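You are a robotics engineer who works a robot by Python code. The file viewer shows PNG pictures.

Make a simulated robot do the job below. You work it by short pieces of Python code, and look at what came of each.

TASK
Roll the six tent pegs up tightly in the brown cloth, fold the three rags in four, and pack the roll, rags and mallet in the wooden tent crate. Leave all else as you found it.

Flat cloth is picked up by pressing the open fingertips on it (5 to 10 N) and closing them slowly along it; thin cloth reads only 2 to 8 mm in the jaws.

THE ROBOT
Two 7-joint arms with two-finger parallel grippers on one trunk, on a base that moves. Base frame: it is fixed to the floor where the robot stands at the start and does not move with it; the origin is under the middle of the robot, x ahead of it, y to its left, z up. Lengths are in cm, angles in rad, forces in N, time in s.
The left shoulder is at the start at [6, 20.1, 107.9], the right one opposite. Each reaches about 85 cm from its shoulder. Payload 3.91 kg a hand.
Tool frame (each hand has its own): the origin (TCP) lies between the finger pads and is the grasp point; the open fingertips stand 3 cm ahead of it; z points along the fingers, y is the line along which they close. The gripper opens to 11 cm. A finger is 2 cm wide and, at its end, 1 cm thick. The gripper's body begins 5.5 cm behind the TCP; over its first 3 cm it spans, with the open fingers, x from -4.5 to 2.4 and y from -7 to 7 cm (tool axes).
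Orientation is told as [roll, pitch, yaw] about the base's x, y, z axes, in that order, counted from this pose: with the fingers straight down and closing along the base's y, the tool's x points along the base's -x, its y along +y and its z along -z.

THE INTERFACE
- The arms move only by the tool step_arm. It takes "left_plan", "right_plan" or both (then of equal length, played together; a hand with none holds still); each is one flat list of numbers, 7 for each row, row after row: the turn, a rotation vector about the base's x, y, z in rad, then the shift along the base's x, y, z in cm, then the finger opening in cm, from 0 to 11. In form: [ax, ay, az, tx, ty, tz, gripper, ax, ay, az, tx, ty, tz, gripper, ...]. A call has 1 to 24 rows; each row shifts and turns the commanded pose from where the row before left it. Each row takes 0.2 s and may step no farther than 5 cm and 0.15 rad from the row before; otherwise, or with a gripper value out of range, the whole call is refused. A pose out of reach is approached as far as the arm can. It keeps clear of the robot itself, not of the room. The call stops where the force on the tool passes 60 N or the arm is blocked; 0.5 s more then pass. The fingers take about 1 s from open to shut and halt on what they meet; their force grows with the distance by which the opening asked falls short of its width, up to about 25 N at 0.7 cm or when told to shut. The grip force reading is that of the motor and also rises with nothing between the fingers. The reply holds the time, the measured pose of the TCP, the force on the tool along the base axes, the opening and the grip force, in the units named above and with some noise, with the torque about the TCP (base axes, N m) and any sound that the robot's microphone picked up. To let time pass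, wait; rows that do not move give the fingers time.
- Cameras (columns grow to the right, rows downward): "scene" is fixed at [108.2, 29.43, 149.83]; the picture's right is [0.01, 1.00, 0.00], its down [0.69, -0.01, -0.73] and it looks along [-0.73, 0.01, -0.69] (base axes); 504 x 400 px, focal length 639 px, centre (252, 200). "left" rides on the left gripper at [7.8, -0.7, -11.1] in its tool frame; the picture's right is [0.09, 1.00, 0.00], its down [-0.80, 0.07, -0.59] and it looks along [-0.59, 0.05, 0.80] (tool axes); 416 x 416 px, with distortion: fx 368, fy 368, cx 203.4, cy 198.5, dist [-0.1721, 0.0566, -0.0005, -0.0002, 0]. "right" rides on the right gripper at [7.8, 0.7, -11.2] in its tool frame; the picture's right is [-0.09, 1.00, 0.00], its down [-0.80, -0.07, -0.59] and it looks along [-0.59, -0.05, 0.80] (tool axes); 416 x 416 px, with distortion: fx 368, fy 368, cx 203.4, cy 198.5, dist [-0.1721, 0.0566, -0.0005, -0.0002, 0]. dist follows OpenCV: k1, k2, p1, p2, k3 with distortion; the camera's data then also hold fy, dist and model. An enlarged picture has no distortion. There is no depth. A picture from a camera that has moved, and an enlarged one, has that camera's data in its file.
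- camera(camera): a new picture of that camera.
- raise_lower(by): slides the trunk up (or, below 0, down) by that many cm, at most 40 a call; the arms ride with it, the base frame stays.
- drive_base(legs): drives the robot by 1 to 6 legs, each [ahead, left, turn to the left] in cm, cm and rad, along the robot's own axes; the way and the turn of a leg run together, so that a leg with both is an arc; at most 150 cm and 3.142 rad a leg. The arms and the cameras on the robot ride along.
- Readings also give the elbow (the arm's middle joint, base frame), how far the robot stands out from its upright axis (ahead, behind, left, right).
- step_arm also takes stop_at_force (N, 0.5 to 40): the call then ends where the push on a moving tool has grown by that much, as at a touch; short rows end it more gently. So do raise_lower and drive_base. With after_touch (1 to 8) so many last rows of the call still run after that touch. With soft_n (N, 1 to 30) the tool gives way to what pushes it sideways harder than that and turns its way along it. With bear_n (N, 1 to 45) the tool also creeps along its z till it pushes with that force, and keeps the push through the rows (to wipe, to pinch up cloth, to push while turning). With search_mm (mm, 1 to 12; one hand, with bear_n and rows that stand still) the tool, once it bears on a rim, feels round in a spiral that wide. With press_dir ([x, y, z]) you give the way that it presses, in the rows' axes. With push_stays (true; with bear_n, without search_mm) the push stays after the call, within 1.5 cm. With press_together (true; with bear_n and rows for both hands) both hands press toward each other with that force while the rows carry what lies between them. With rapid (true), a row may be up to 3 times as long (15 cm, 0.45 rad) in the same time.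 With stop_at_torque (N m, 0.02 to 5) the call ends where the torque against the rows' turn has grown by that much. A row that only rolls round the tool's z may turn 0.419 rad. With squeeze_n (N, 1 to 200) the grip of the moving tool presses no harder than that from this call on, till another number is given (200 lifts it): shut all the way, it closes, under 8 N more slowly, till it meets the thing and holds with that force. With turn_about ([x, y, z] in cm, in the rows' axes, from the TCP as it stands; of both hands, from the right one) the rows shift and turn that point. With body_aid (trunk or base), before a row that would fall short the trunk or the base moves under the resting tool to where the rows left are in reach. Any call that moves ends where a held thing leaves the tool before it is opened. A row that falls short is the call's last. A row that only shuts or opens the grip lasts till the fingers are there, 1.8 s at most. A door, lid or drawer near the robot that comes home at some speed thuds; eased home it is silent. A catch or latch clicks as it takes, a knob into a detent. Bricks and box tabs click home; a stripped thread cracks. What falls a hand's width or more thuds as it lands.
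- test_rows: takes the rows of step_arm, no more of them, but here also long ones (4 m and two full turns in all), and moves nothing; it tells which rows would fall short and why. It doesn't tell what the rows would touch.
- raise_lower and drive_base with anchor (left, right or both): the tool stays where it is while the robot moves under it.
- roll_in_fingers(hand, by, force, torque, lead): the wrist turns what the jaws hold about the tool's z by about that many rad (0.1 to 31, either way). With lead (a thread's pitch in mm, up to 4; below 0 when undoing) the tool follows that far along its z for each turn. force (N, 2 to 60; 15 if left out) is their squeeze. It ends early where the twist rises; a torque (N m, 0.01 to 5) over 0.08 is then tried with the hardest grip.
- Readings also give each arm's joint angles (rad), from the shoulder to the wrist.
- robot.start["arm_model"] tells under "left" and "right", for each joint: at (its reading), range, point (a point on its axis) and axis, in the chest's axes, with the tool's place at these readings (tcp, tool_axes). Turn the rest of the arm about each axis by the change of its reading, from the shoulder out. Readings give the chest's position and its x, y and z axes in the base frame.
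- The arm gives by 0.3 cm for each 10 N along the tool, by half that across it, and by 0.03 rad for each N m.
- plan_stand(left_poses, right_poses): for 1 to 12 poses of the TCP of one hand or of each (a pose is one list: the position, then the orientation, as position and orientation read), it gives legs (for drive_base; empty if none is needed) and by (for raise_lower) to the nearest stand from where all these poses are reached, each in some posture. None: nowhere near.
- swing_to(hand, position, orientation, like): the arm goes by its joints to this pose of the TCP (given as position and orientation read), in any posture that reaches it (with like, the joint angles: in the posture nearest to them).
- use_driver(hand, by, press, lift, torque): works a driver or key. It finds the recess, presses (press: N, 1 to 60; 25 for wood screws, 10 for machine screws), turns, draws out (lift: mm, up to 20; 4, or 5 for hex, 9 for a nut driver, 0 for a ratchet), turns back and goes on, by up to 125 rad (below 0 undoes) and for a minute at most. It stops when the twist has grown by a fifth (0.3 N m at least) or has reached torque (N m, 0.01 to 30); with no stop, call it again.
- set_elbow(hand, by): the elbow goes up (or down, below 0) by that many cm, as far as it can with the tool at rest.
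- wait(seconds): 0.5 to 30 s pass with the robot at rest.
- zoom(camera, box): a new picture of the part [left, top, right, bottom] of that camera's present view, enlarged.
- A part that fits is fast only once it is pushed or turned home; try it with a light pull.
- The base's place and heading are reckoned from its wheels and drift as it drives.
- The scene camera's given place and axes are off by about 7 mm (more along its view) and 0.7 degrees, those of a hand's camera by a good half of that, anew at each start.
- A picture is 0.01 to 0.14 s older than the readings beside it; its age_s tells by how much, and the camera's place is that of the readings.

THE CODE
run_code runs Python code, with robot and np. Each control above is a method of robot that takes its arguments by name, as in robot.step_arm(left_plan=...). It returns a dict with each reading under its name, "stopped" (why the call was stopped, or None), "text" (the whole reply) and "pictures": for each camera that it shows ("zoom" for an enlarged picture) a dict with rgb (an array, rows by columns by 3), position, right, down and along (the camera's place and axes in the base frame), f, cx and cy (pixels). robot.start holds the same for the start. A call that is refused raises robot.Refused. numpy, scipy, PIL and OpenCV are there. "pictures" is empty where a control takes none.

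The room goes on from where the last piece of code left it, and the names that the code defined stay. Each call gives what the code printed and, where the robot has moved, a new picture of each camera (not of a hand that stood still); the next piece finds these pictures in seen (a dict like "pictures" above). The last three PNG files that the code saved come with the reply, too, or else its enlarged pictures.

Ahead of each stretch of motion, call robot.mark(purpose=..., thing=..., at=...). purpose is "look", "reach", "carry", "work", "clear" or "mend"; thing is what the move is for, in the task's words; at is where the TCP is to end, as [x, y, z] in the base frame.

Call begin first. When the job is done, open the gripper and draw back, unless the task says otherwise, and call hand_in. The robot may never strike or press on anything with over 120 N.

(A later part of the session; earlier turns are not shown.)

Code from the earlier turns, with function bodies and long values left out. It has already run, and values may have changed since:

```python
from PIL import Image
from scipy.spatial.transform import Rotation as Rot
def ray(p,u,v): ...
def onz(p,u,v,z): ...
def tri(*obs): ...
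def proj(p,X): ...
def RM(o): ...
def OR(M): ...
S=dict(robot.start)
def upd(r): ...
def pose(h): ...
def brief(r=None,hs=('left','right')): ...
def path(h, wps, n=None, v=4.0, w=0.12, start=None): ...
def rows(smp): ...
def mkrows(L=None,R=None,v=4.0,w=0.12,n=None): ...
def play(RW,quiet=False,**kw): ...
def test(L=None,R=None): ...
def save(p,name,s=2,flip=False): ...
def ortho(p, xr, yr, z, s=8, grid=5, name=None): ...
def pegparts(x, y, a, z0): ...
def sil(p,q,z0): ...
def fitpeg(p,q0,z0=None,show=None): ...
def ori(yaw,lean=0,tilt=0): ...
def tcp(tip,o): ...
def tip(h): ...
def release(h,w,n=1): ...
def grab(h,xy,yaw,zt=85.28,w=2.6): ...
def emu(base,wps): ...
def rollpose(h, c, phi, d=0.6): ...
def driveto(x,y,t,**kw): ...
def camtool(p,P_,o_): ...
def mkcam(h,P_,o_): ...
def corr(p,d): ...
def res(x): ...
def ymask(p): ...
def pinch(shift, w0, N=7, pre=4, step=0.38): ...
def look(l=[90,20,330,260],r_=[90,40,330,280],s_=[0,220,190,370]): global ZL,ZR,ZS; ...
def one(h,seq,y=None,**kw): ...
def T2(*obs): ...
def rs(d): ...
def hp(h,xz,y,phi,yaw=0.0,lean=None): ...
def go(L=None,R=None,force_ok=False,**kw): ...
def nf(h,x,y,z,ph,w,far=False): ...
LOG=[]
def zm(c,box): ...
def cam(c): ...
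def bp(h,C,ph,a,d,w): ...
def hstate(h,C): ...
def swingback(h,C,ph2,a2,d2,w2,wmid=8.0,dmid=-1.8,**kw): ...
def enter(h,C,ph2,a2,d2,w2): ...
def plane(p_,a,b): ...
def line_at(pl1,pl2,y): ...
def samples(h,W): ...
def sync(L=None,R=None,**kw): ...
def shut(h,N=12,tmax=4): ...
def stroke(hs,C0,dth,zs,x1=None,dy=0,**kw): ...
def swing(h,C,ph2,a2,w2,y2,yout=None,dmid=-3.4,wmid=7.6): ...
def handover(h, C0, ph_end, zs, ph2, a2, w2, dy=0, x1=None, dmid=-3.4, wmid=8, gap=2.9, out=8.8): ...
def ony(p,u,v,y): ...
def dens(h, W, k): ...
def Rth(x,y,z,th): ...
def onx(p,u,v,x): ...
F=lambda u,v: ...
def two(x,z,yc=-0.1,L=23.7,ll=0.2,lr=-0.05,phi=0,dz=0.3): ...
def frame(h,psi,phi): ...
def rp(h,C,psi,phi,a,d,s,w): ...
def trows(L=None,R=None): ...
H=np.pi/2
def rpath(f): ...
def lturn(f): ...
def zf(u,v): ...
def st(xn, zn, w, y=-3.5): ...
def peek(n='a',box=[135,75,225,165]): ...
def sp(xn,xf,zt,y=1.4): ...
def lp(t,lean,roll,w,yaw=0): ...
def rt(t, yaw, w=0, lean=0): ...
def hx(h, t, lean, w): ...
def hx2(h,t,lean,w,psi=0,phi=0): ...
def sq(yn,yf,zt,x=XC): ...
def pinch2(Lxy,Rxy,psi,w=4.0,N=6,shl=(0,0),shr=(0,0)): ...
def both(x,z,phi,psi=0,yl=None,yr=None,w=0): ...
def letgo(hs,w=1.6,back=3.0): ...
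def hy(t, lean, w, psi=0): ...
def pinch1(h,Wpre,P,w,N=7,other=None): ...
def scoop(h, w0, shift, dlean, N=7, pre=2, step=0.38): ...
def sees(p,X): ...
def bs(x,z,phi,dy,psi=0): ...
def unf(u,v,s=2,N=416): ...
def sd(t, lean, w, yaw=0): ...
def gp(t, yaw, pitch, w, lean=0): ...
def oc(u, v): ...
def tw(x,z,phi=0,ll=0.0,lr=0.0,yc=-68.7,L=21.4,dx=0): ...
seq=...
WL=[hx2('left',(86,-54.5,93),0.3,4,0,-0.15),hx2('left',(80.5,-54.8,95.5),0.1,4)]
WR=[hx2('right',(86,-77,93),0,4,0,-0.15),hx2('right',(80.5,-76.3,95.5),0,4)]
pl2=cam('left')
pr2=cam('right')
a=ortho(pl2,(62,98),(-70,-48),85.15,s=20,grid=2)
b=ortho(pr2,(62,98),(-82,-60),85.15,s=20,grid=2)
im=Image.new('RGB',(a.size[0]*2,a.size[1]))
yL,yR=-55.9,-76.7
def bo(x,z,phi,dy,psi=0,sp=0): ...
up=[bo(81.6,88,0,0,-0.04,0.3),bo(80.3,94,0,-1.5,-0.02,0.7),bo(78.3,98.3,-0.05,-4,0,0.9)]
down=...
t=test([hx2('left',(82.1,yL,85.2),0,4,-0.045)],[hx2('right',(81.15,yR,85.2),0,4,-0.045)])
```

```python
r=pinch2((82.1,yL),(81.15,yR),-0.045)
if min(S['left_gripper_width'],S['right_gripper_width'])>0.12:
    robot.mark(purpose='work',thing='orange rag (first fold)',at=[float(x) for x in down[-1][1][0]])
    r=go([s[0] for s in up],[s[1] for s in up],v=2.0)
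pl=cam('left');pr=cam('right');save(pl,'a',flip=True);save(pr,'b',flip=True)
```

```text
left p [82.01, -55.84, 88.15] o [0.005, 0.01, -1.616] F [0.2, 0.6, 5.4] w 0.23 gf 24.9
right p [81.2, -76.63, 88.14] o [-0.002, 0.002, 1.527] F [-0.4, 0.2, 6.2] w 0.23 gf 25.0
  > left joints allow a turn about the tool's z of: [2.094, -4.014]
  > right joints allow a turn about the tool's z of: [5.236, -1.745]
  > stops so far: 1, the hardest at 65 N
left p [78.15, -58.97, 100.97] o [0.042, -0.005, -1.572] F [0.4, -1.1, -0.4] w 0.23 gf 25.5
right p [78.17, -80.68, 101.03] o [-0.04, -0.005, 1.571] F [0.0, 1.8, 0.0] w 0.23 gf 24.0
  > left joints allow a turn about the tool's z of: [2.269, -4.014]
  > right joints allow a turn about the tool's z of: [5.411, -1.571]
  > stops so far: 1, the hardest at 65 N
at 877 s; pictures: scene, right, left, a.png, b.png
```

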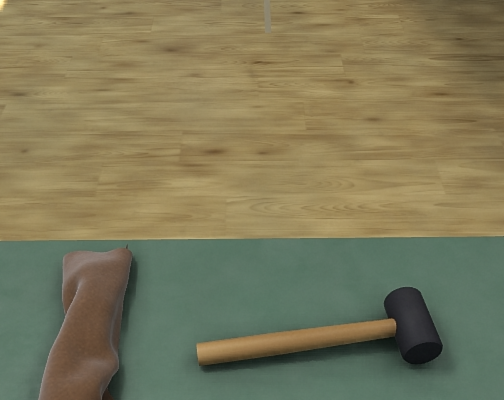

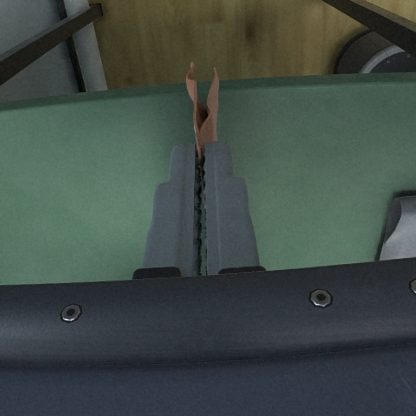

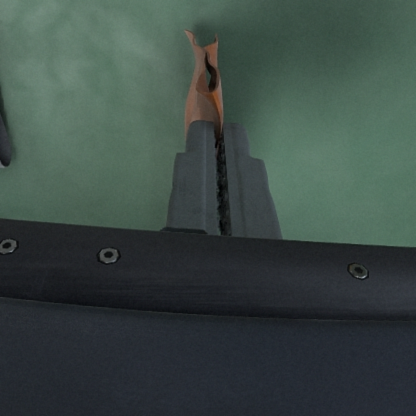

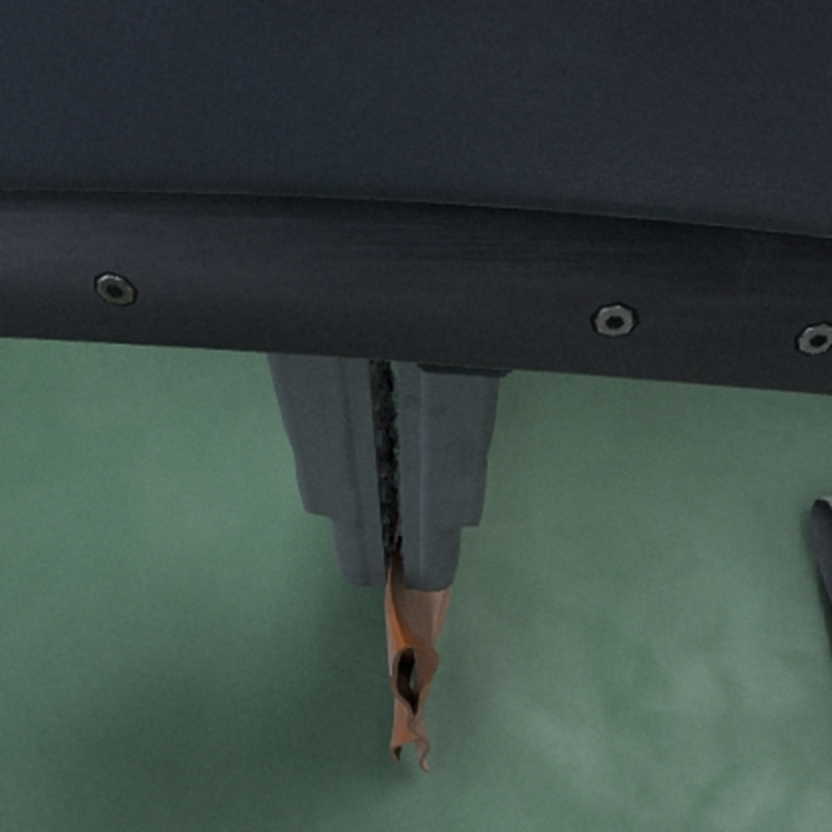

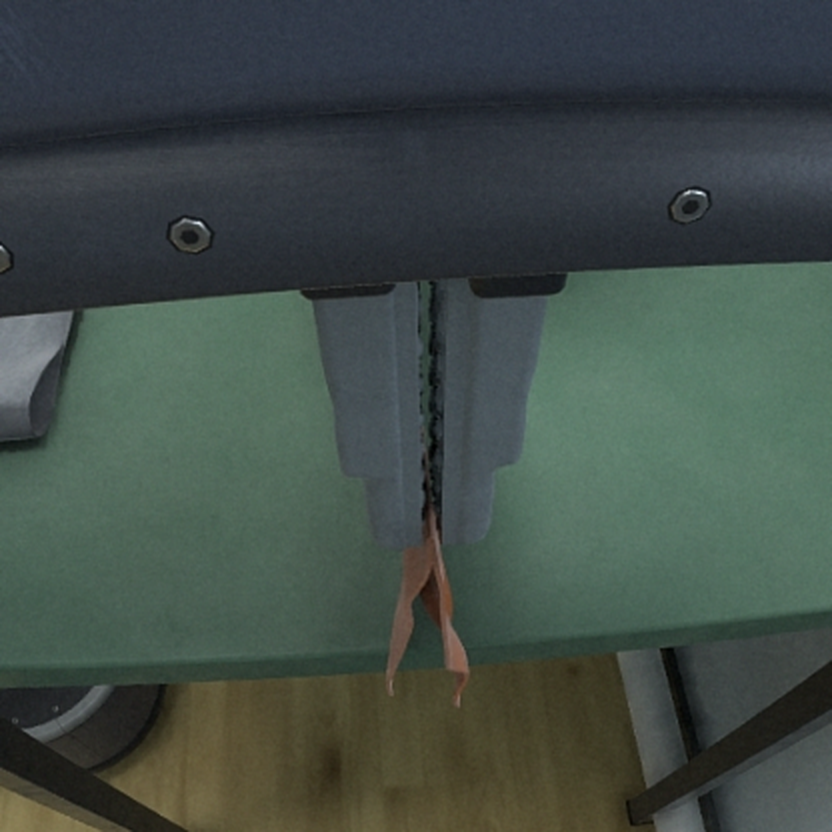

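```python
cs=[onz(pr,*unf(*uv),87.6) for uv in ((391,695),(459,707))];print(cs)
ye=np.mean([c[1] for c in cs]);dy=-4+float(np.clip(-82.0-ye,-1.2,0.5));print(dy)
down=[bo(77.5,96.2,-0.12,dy,0,0.7),bo(75.2,94.7,-0.25,dy,0,0.7),bo(72.7,91.9,-0.42,dy,0,0.7),bo(70.3,89.1,-0.6,dy,0,0.7),bo(68.4,87.3,-0.72,dy,0,0.7),bo(67.6,86.6,-0.75,dy,0,0.7)]
t=test([s[0] for s in down],[s[1] for s in down])
if 'every row is in reach' in t['text']:
    r=go([s[0] for s in down],[s[1] for s in down],v=1.6)
    pl=cam('left');pr=cam('right');save(pl,'a',flip=True);save(pr,'b',flip=True)
    ortho(pr,(60,84),(-88,-66),85.15,s=25,grid=2,name='c')
```

```text
[array([ 77.48 , -81.529,  87.6  ]), array([ 79.678, -82.114,  87.6  ])]
-4.178654683138035
every row is in reach
left p [65.57, -59.33, 88.79] o [0.752, 0.002, -1.571] F [2.5, -0.5, -1.0] w 0.23 gf 24.9
right p [65.5, -80.89, 88.88] o [-0.756, 0.003, 1.573] F [0.0, 1.1, 0.3] w 0.23 gf 25.3
  > left joints allow a turn about the tool's z of: [3.84, -1.745]
  > right joints allow a turn about the tool's z of: [6.283, -1.92]
  > stops so far: 1, the hardest at 65 N
at 882 s; pictures: scene, right, left, a.png, b.png, c.png
```

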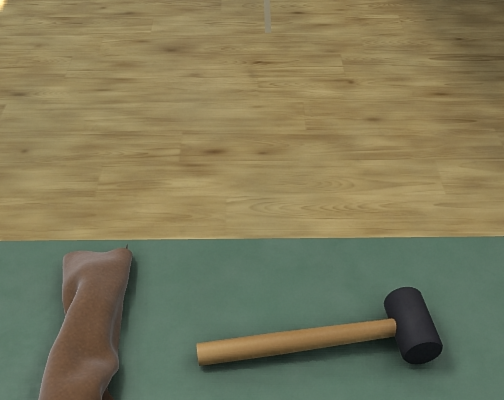

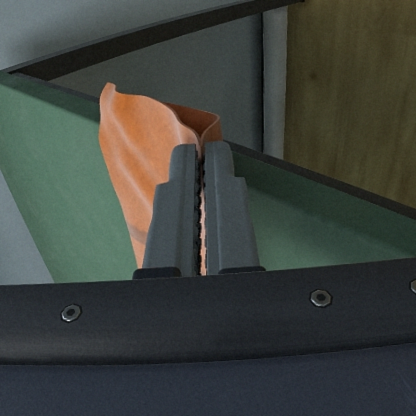

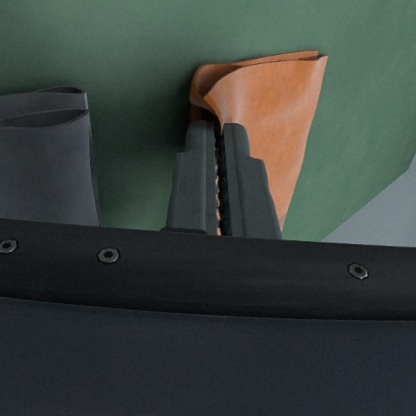

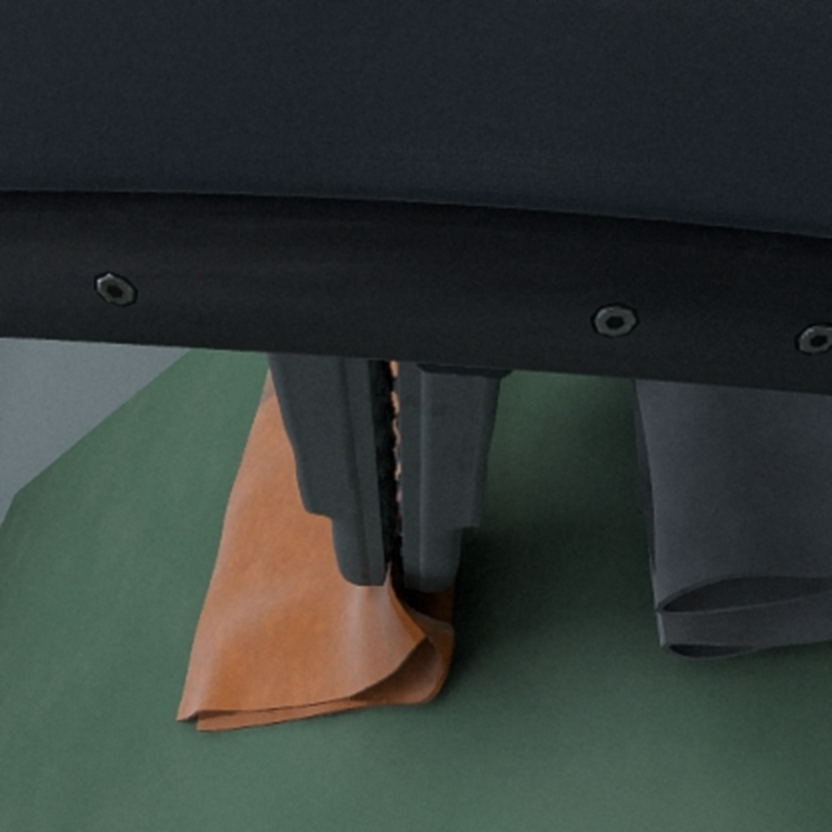

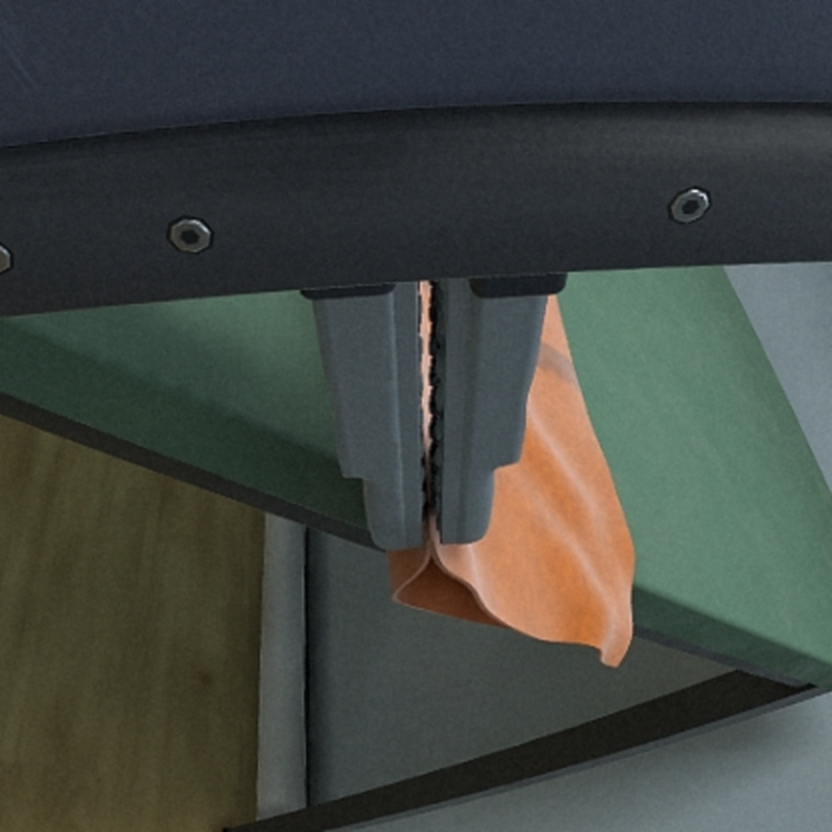

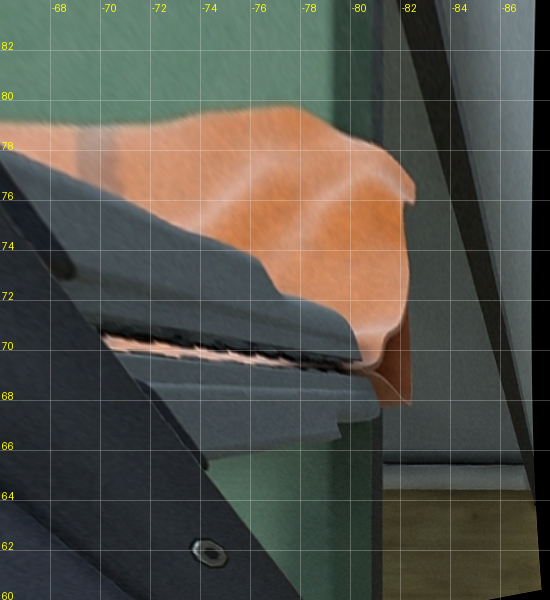

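```python
def sp_(t,lean,w,phi=0,yaw=0):
    # closing along y before the lean; phi<0: body toward the robot; lean>0: body toward +y
    M=Rot.from_euler('x',-lean).as_matrix()@Rot.from_euler('y',phi).as_matrix()@RM([0,0,yaw])
    return (np.array(t,float)-3*M[:,2],OR(M),w)
xg=72.8;ph=-0.3
pre=[sp_((65.5,-82,90),-0.15,2.5,-0.65,H),sp_((68,-86,89.8),-0.75,3.2,-0.45,0.7),sp_((xg-1.5,-86,86.3),-1.3,3.6,ph)]
gr=[sp_((xg,-80.0,84.8),-1.35,3.6,ph)]
ov=[sp_((xg,-79.9,87.3),-1.2,0,ph),sp_((xg,-75.8,91.8),-0.7,0,ph),sp_((xg,-70.2,93.8),-0.15,0,ph),sp_((xg,-65,92),0.3,0,ph),sp_((xg,-61.6,89),0.6,0,ph),sp_((xg,-59.8,86.9),0.75,0,ph)]
t=test(None,pre+gr);t=test(None,pre+gr+ov)
sc=[(i,round(t_)) for i,(c_,t_,p) in enumerate(LOG) if c_=='scene' and p['f']<700];print(sc[-12:])
save(LOG[sc[-3][0]][2],'a')
```

```text
every row is in reach
right hand would fall short: row 20, 21, 22, 23 (row 20: the arm would meet the other arm; short by 2.4 cm and 0.157 rad; the last pose is in reach with the trunk moved by -20.0 cm; with body_aid the robot looks for a place from which the rows are in reach)
[(73, 275), (206, 464), (218, 495), (236, 533), (239, 533), (244, 538), (247, 543), (251, 544), (255, 548)]
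at 882 s; pictures: scene, a.png
```

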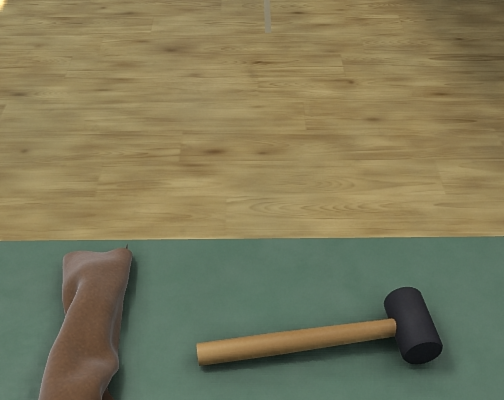

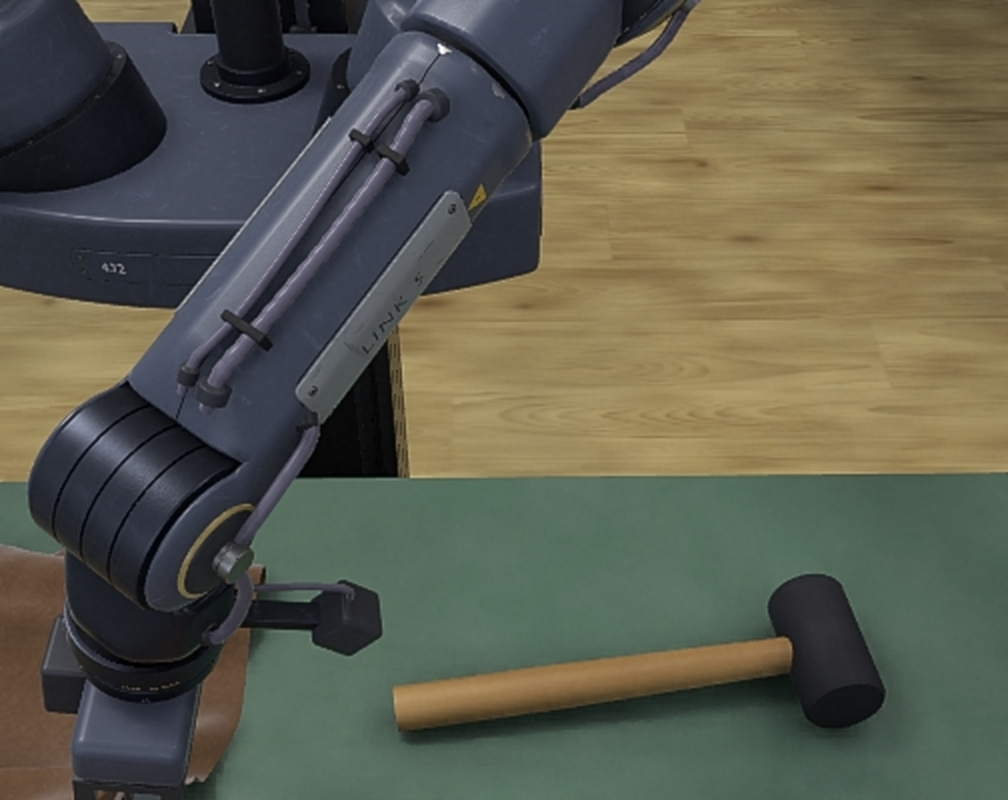

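```python
p=LOG[sc[-3][0]][2];print('chest lower front edge',onx(p,80,153,34.6),'top',onx(p,80,108,34.6))
WL=[hx2('left',(64,-54,94),0.1,3,0,-0.45),hx2('left',(61,-40,100),0.1,4,0.6,-0.1),hy((59,-24,101),0.1,4,-0.3)]
t=test(WL,pre)
if 'every row is in reach' in t['text']:
    robot.mark(purpose='clear',thing='orange rag',at=[64,-81,91])
    letgo(('left','right'))
    robot.mark(purpose='reach',thing='orange rag (overhanging end)',at=[float(a) for a in gr[0][0]])
    r=go(WL,pre,v=3.5,w=0.14)
    pl=cam('left');pr=cam('right');save(pl,'a',flip=True);save(pr,'b',flip=True)
```

```text
chest lower front edge [34.6    5.966 92.079] top [34.6    7.394 99.988]
every row is in reach
left p [59.09, -23.69, 103.98] o [-0.103, 0.0, -0.297] F [0.1, 0.6, 0.0] w 3.83 gf 0.0
right p [70.42, -88.81, 87.08] o [1.307, -0.082, -0.283] F [-0.6, 0.6, 1.6] w 3.45 gf 0.0
  > left joints allow a turn about the tool's z of: [3.84, -4.363]
  > right joints allow a turn about the tool's z of: [0.698, -5.411]
  > stops so far: 1, the hardest at 65 N
at 888 s; pictures: scene, right, left, a.png, b.png
```

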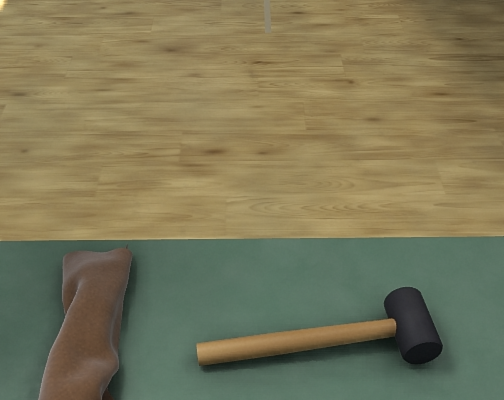

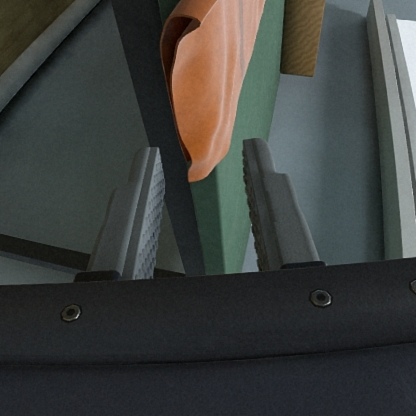

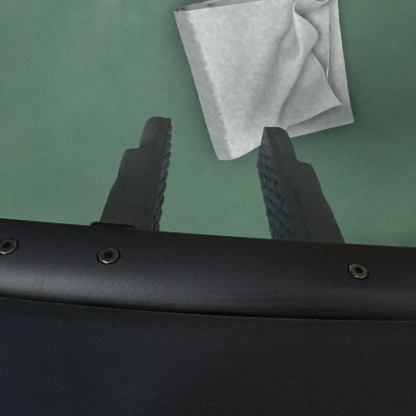

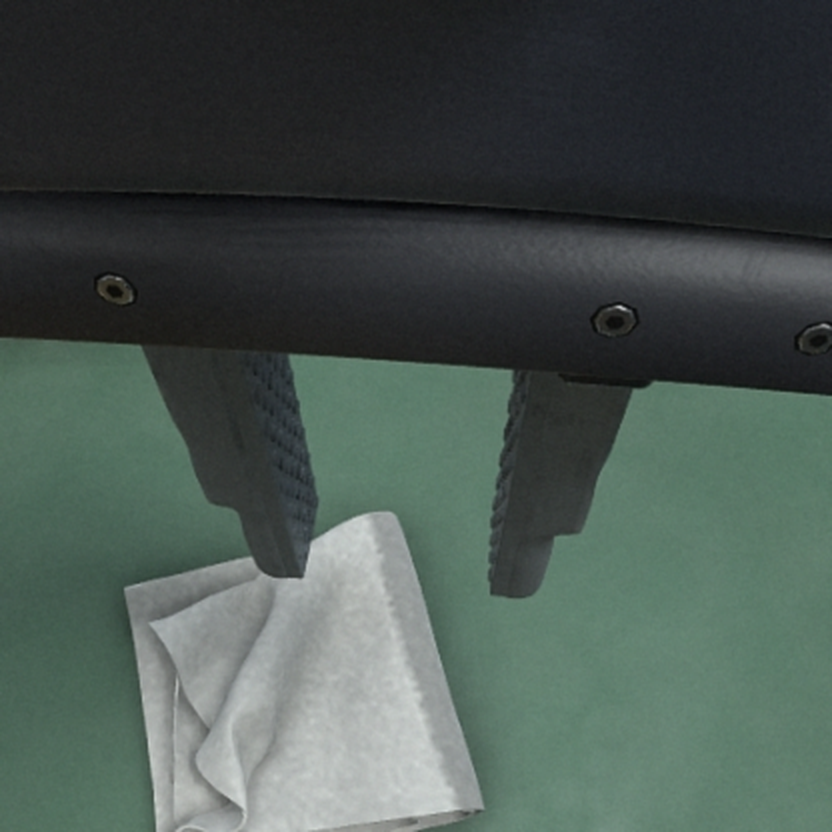

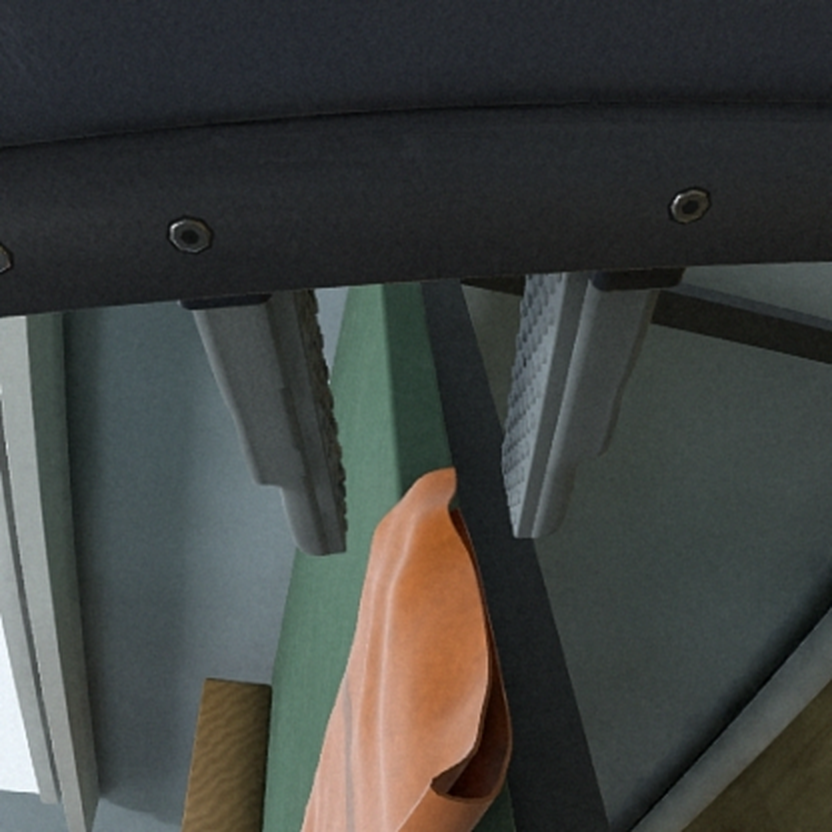

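```python
for uv in ((455,468),(470,540),(490,620),(511,735),(488,680),(432,783),(490,800)): print(uv,ony(pr,*unf(*uv),-81.6).round(1),ony(pr,*unf(*uv),-81.0).round(1))
for uv in ((385,290),(398,480)): print('edge',onz(pr,*unf(*uv),85.05),ony(pr,*unf(*uv),-79.2))
print(S['right_joint angles'])
t=test(None,gr+ov)
```

```text
(455, 468) [ 78.6 -81.6  83.5] [ 79.4 -81.   83.2]
(470, 540) [ 75.2 -81.6  83.4] [ 75.8 -81.   83.1]
(490, 620) [ 72.1 -81.6  83.3] [ 72.6 -81.   83. ]
(511, 735) [ 68.6 -81.6  83.3] [ 68.9 -81.   83. ]
(488, 680) [ 70.1 -81.6  83.6] [ 70.5 -81.   83.4]
(432, 783) [ 67.2 -81.6  85.4] [ 67.6 -81.   85.2]
(490, 800) [ 66.9 -81.6  84.1] [ 67.2 -81.   83.8]
edge [ 93.863 -80.654  85.05 ] [ 97.06  -79.2    84.594]
edge [ 79.504 -80.037  85.05 ] [ 80.537 -79.2    84.797]
[0.859, 1.37, -0.307, 0.621, -2.086, -1.845, 2.194]
every row is in reach
at 888 s; pictures: scene
```

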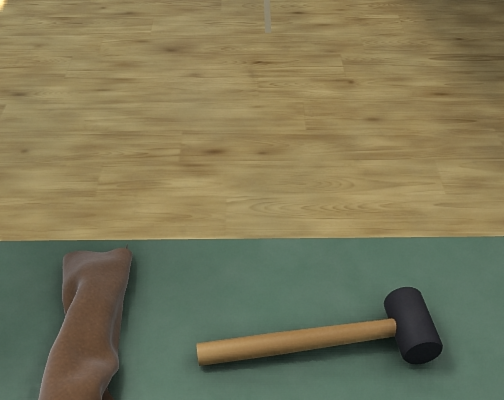

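```python
xg=73.0
r=go(None,[sp_((xg-0.7,-83,84.6),-1.38,4.6,ph),sp_((xg,-80.15,84.5),-1.4,4.6,ph)],v=1.2,stop_at_force=6,quiet=True)
if not r['stopped']:
    r=go(None,[sp_((xg,-80.05,85.15),-1.4,0.6,ph)],n=4,quiet=True)
    shut('right',20)
    ov1=[sp_((xg,-79.9,87.5),-1.2,0,ph),sp_((xg,-75.9,91.8),-0.7,0,ph),sp_((xg,-70.4,93.7),-0.15,0,ph)]
    if S['right_gripper_width']>0.12:
        robot.mark(purpose='work',thing='orange rag (second fold)',at=[float(a) for a in ov[-1][0]])
        r=go(None,ov1,v=2.0,w=0.13)
pr=cam('right');save(pr,'b',flip=True);ortho(pr,(62,84),(-76,-52),85.3,s=30,grid=2,name='c')
```

```text
right p [72.13, -82.89, 85.69] o [1.41, -0.054, -0.298] F [-0.5, 0.2, 1.1] w 0.84 gf 18.4
  > right joints allow a turn about the tool's z of: [0.873, -5.411]
  > stops so far: 1, the hardest at 65 N
right p [72.08, -70.71, 96.52] o [0.162, -0.293, -0.049] F [-0.3, 0.0, 0.2] w 0.26 gf 25.7
  > right joints allow a turn about the tool's z of: [1.047, -5.585]
  > stops so far: 1, the hardest at 65 N
at 896 s; pictures: scene, right, b.png, c.png
```

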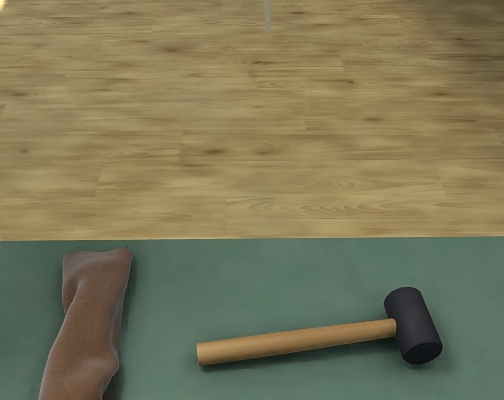

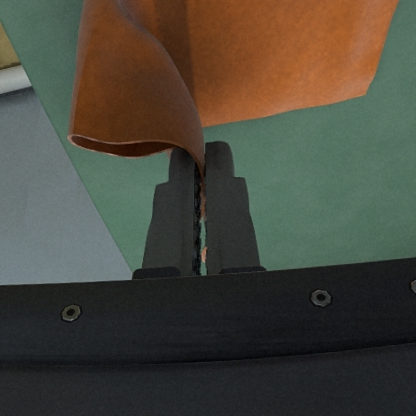

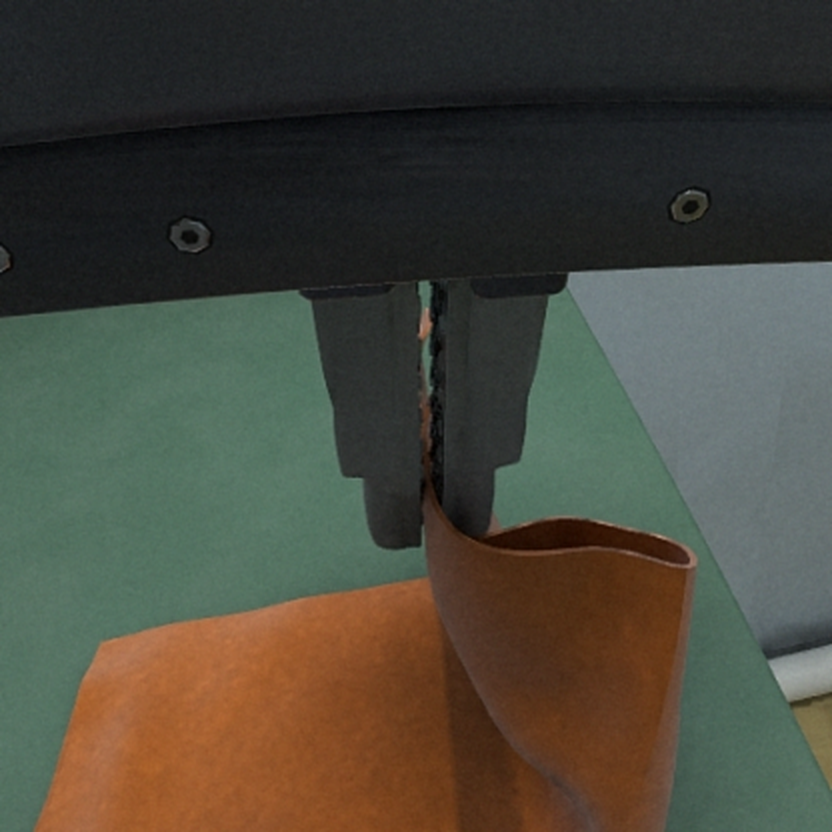

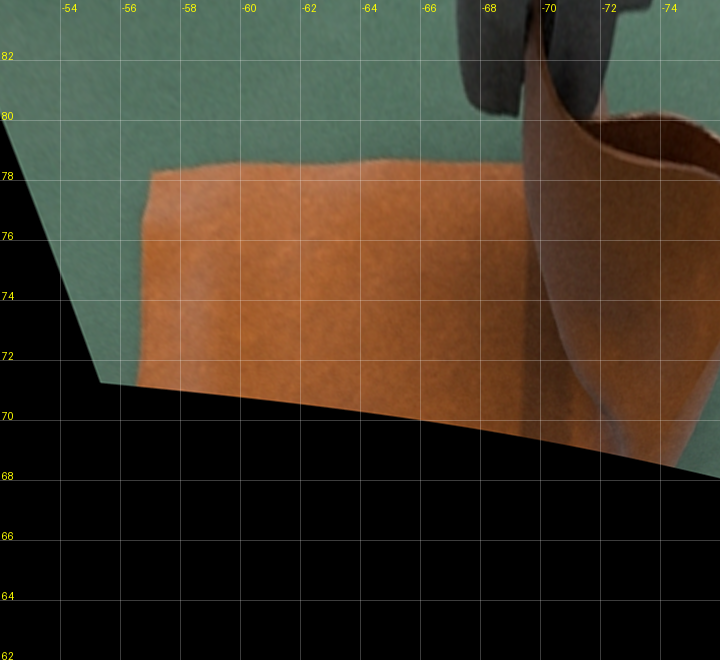

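```python
yl=-58.9
ov2=[sp_((xg,yl-5.4,92.0),0.35,0,ph),sp_((xg,yl-1.9,89.1),0.65,0,ph),sp_((xg,yl,87.0),0.8,0,ph)]
t=test(None,ov2)
if 'every row is in reach' in t['text']:
    r=go(None,ov2,v=1.8,w=0.12)
    pr=cam('right');save(pr,'b',flip=True)
```

```text
right hand would fall short: row 7 (row 7: the arm would meet the other arm; short by 0.6 cm and 0.035 rad; another posture of the arm reaches the last pose; with body_aid the robot looks for a place from which the rows are in reach)
at 896 s; pictures: scene
```

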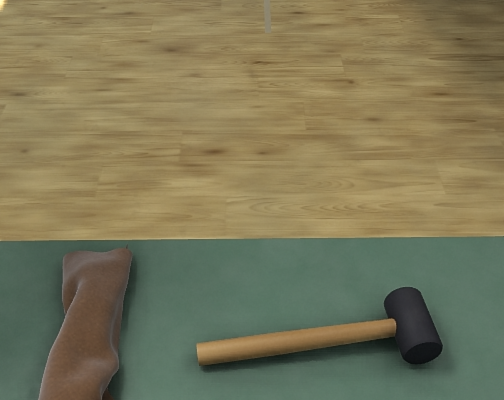

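```python
WL=[hy((59,-15,101),0.25,4,-0.3)]
t=test(WL,ov2)
if 'every row is in reach' in t['text']:
    r=go(WL,ov2,v=1.8,w=0.12)
    pr=cam('right');save(pr,'b',flip=True)
print(S['right_joint angles'],S['right_elbow'],S['left_elbow'])
```

```text
right hand would fall short: row 7 (row 7: the arm would meet the other arm; short by 0.6 cm and 0.035 rad; another posture of the arm reaches the last pose; with body_aid the robot looks for a place from which the rows are in reach)
[-0.257, 0.693, -0.71, 1.84, -2.403, -0.487, 2.251] [49.0, -66.2, 141.1] [38.1, -13.8, 145.81]
at 896 s; pictures: scene
```

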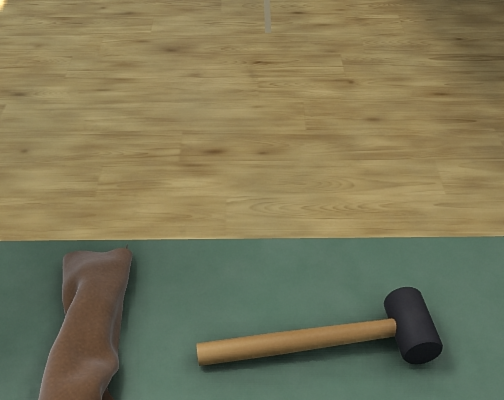

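```python
for ln,p2 in ((0.72,-0.3),(0.75,-0.2),(0.8,-0.15),(0.65,-0.3)):
    W=[sp_((xg,yl-5.4,92.0),0.3,0,(ph+p2)/2),sp_((xg,yl-1.9,89.1),ln-0.15,0,p2),sp_((xg,yl,87.0),ln,0,p2),sp_((xg-0.5,yl+2.3,89.9),ln,2,p2)]
    print(ln,p2,end=' ');t=test(None,W)
```

```text
0.72 -0.3 every row is in reach
0.75 -0.2 right hand would fall short: row 8 (row 8: the arm would meet the other arm; short by 0.5 cm and 0.0 rad; another posture of the arm reaches the last pose; with body_aid the robot looks for a place from which the rows are in reach)
0.8 -0.15 every row is in reach
0.65 -0.3 every row is in reach
at 896 s; pictures: scene
```

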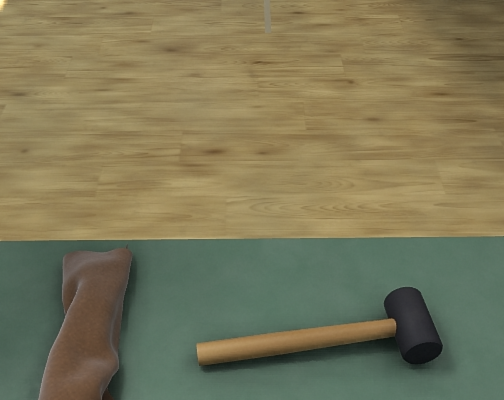

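```python
ov2=[sp_((xg,yl-5.4,92.0),0.3,0,ph),sp_((xg,yl-1.9,89.1),0.57,0,ph),sp_((xg,yl,87.0),0.72,0,ph)]
r=go(None,ov2,v=1.8,w=0.12)
pr=cam('right');save(pr,'b',flip=True)
print(S['right_joint angles'],S['right_elbow'])
```

```text
right p [72.13, -56.98, 89.2] o [-0.745, -0.225, 0.208] F [0.5, -0.2, -0.5] w 0.26 gf 24.7
  > right joints allow a turn about the tool's z of: [0.0, -6.283]
  > stops so far: 1, the hardest at 65 N
[-1.19, 1.902, -1.349, 1.684, -2.241, -0.698, 2.988] [39.7, -30.8, 114.6]
at 899 s; pictures: scene, right, b.png
```

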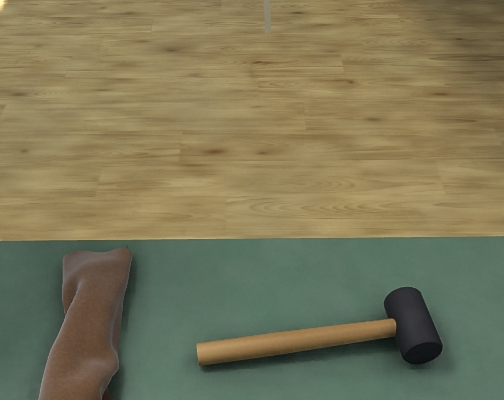

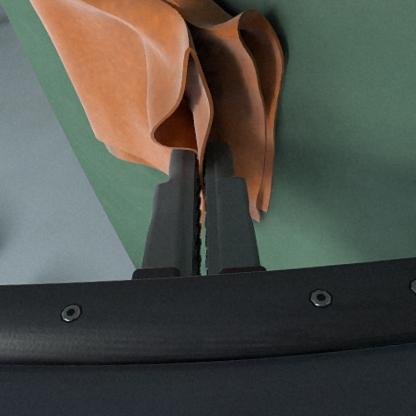

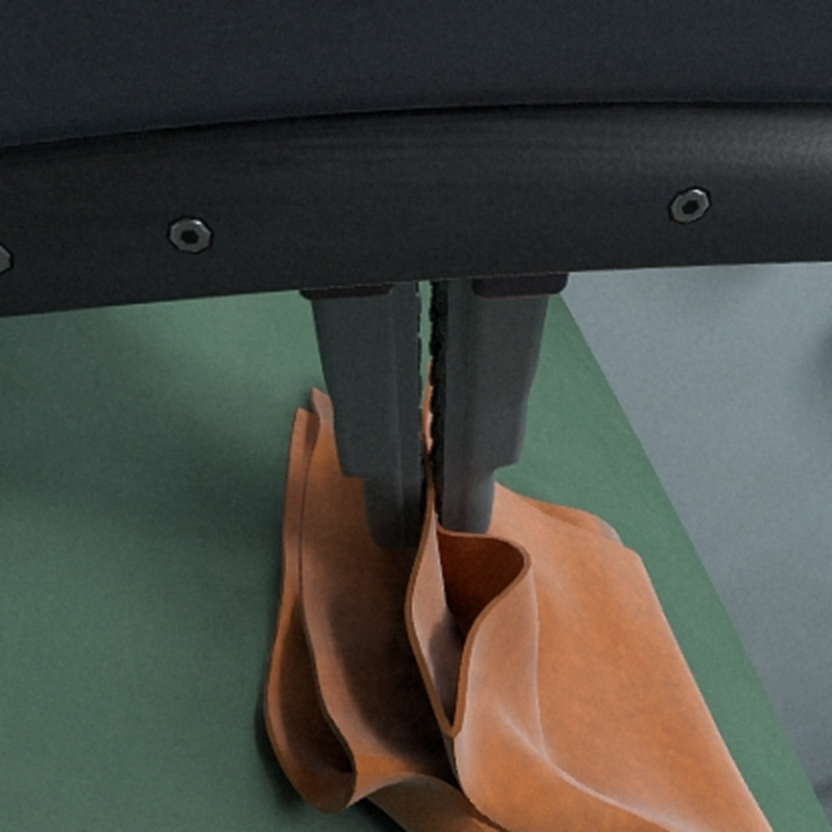

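```python
robot.mark(purpose='clear',thing='orange rag',at=[72.8,-66,100])
r=play({'right':[[0,0,0,0,0,0.15,1.3],[0,0,0,0,0,0.15,2.2],[0,0,0,0,0,0,2.2],[0,0,0,-0.2,0.5,0.9,2.2],[0,0,0,-0.2,0.5,0.9,2.2],[0,0,0,-0.1,0.3,1.0,2.2]]},squeeze_n=200)
W=[sp_((73,-60,94),0.35,3.5,-0.2,0.15),sp_((74,-66,97),0,5,-0.05,0.3)]
t=test(None,W)
if 'every row is in reach' in t['text']:
    r=go(None,W,v=2.5,w=0.11)
print(S['right_joint angles'],S['right_elbow'])
pr=cam('right');save(pr,'b',flip=True);ortho(pr,(62,84),(-76,-52),86,s=30,grid=2,name='c')
```

```text
right p [71.65, -55.77, 92.33] o [-0.745, -0.223, 0.208] F [0.5, -0.3, -0.6] w 2.17 gf 0.0
  > right joints allow a turn about the tool's z of: [0.0, -6.283]
  > stops so far: 1, the hardest at 65 N
every row is in reach
right p [73.9, -65.99, 100.0] o [-0.018, -0.047, 0.3] F [-0.3, 0.4, -0.2] w 4.96 gf 0.0
  > right joints allow a turn about the tool's z of: [1.047, -5.411]
  > stops so far: 1, the hardest at 65 N
[-0.702, 1.103, -1.285, 1.609, -2.297, -1.025, 2.168] [51.0, -49.3, 135.6]
at 902 s; pictures: scene, right, b.png, c.png
```

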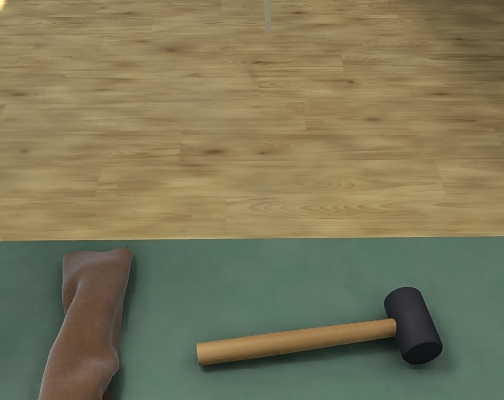

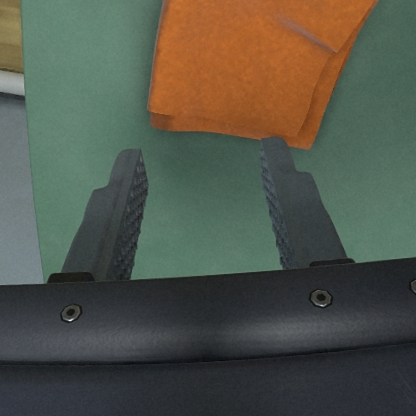

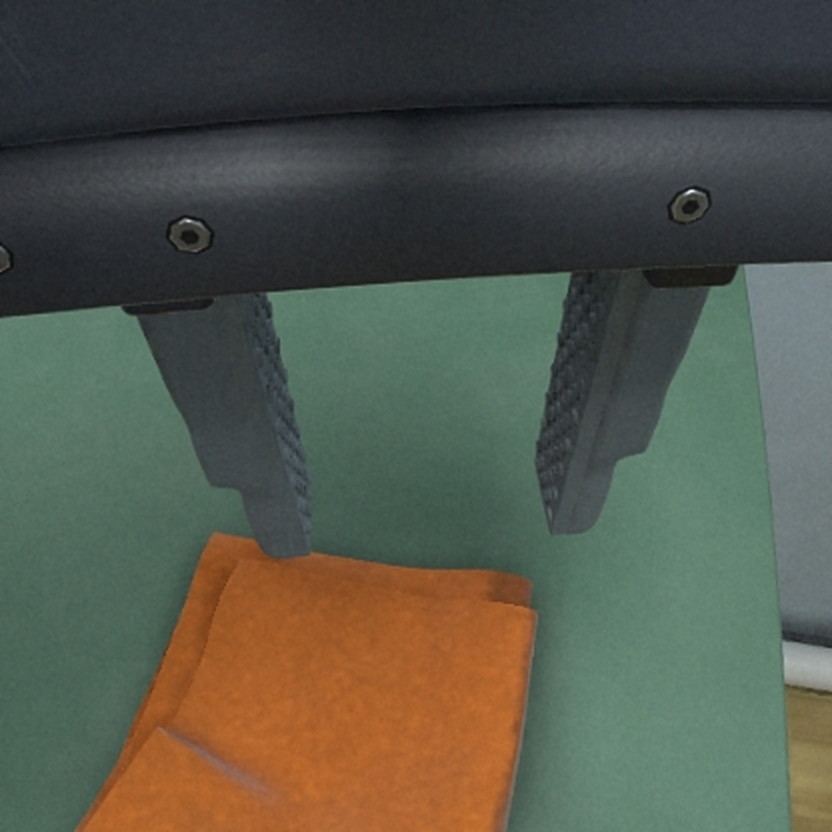

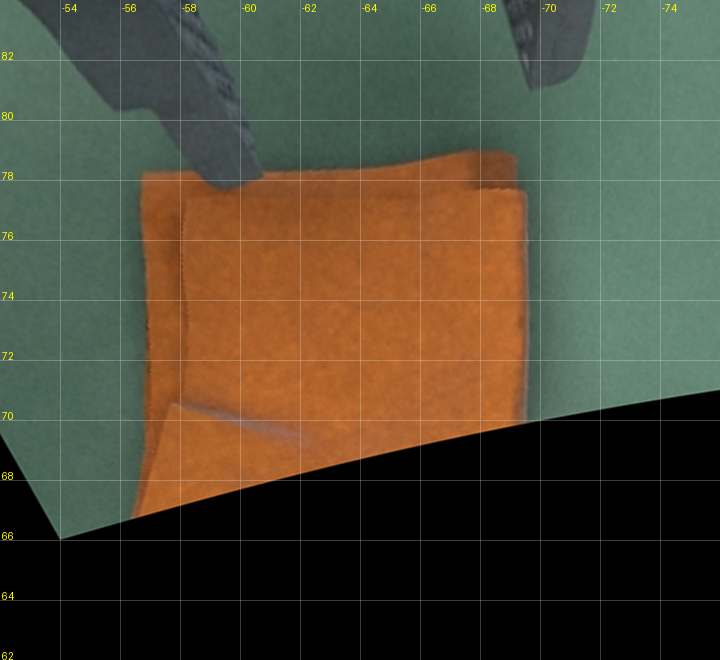

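```python
o=np.array([28.5-22.1,6+42.5,0])
def rel(W): return [(p_-o,r_,w_) for p_,r_,w_ in W]
A1=[hy((72.3,-68.3,85.2),-0.06,4.6),hy((72.3,-66,98),0,0)]
A2=rel([hx2('right',(85,-15,104),0,0,-0.6,-0.2),hx2('right',(108.5,-8,103),0,0,0,-0.9),hx2('right',(103,-8,87.5),0,0,0,-0.75)])
A3=rel([hx2('right',(85,-15,104),0,0,-0.6,-0.2),hy((61,-26,90),0,0)])
A4=rel([hx2('right',(85,-10,104),0,0,-0.6,-0.2),hx2('right',(108.5,6,103),0,0,0,-0.9),hx2('right',(103,6,87.5),0,0,0,-0.75)])
t=test(None,A1+A2);t=test(None,A1+A2+A3);t=test(None,A1+A4)
print([ (round(j['range'][0],2),round(j['range'][1],2)) for j in robot.start['arm_model']['right']['joints']] if 'joints' in robot.start['arm_model']['right'] else robot.start['arm_model']['right'].keys())
```

```text
every row is in reach
every row is in reach
every row is in reach
dict_keys(['at', 'range', 'point', 'axis', 'slides', 'tcp', 'tool_axes'])
at 902 s; pictures: scene
```

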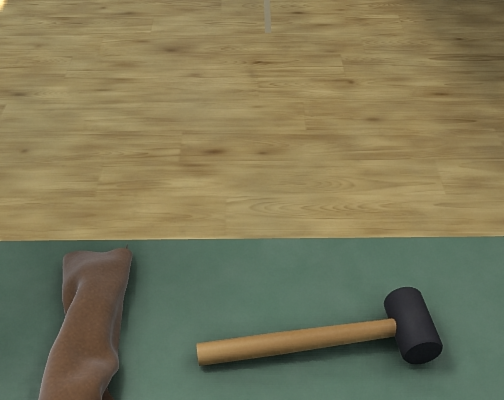

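```python
def creasegrip(h,x,ytip,Wpre,psi=0,depth=3.5,N=3.5,other=None):
    w=depth+1.2;yc=ytip+depth-w/2
    P=hy((x,yc,85.3),-0.05,w,psi);k=h[0].upper()
    robot.mark(purpose='reach',thing=THING,at=[float(a) for a in P[0]])
    kw={k:Wpre+[(P[0]+[0,0,4],P[1],w),(P[0]+[0,0,1.0],P[1],w)]}
    if other: kw['R' if k=='L' else 'L']=other
    go(**kw,v=3,w=0.13,quiet=True,squeeze_n=200)
    go(**{k:[(P[0]-[0,0,0.1],P[1],w)]},v=0.45,stop_at_force=2.5,quiet=True)
    print('touch',tip(h),S[h+'_moment'])
    return scoop(h,w,w/2-0.3,-0.02,N=N,pre=1,step=0.5)
THING='orange rag'
r=creasegrip('right',72.4,-69.5,[])
pr=cam('right');save(pr,'a',flip=True)
```

```text
touch [ 72.39  -68.405  85.233] [0.04, -0.02, 0.0]
right p [72.44, -66.64, 88.37] o [0.065, 0.0, 0.0] F [-0.1, -0.6, 2.5] w 0.55 gf 4.1
  > right joints allow a turn about the tool's z of: [0.698, -5.76]
  > stops so far: 1, the hardest at 65 N
right p [72.43, -66.62, 88.34] o [0.065, 0.0, 0.0] F [-0.3, -0.2, 4.1] w 0.38 gf 21.9
  > right joints allow a turn about the tool's z of: [0.698, -5.76]
  > stops so far: 1, the hardest at 65 N
at 909 s; pictures: scene, right, a.png
```

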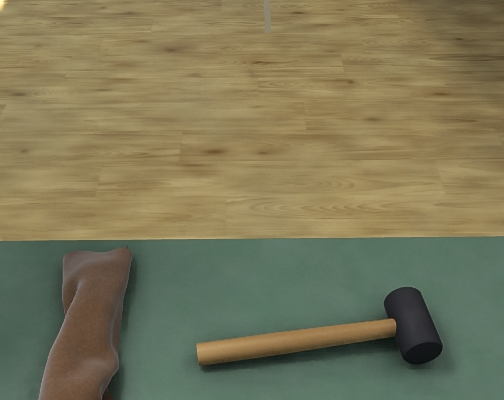

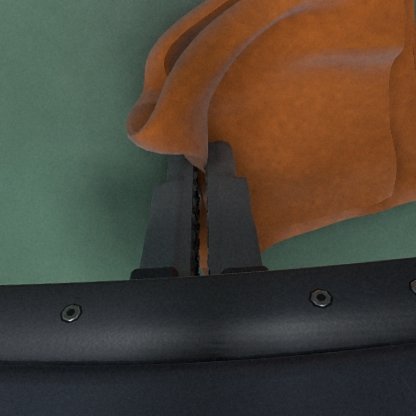

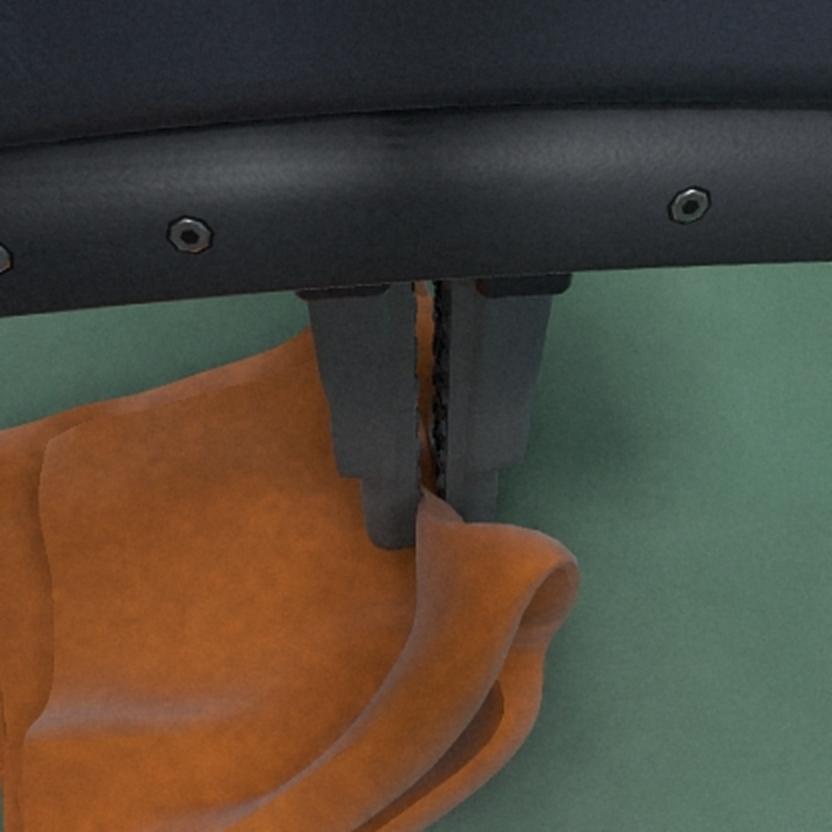

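```python
robot.mark(purpose='carry',thing='orange rag',at=[72.4,-66,102])
r=go(None,[hy((72.4,-65.5,89),0,0),hy((72.4,-64.5,94),0,0),hy((72.4,-66,99.5),0,0)],v=2.2)
pr=cam('right');save(pr,'a',flip=True)
```

```text
right p [72.38, -65.93, 102.46] o [0.002, 0.004, -0.004] F [0.1, 0.2, -0.3] w 0.35 gf 21.5
  > right joints allow a turn about the tool's z of: [0.698, -5.76]
  > stops so far: 1, the hardest at 65 N
at 911 s; pictures: scene, right, a.png
```

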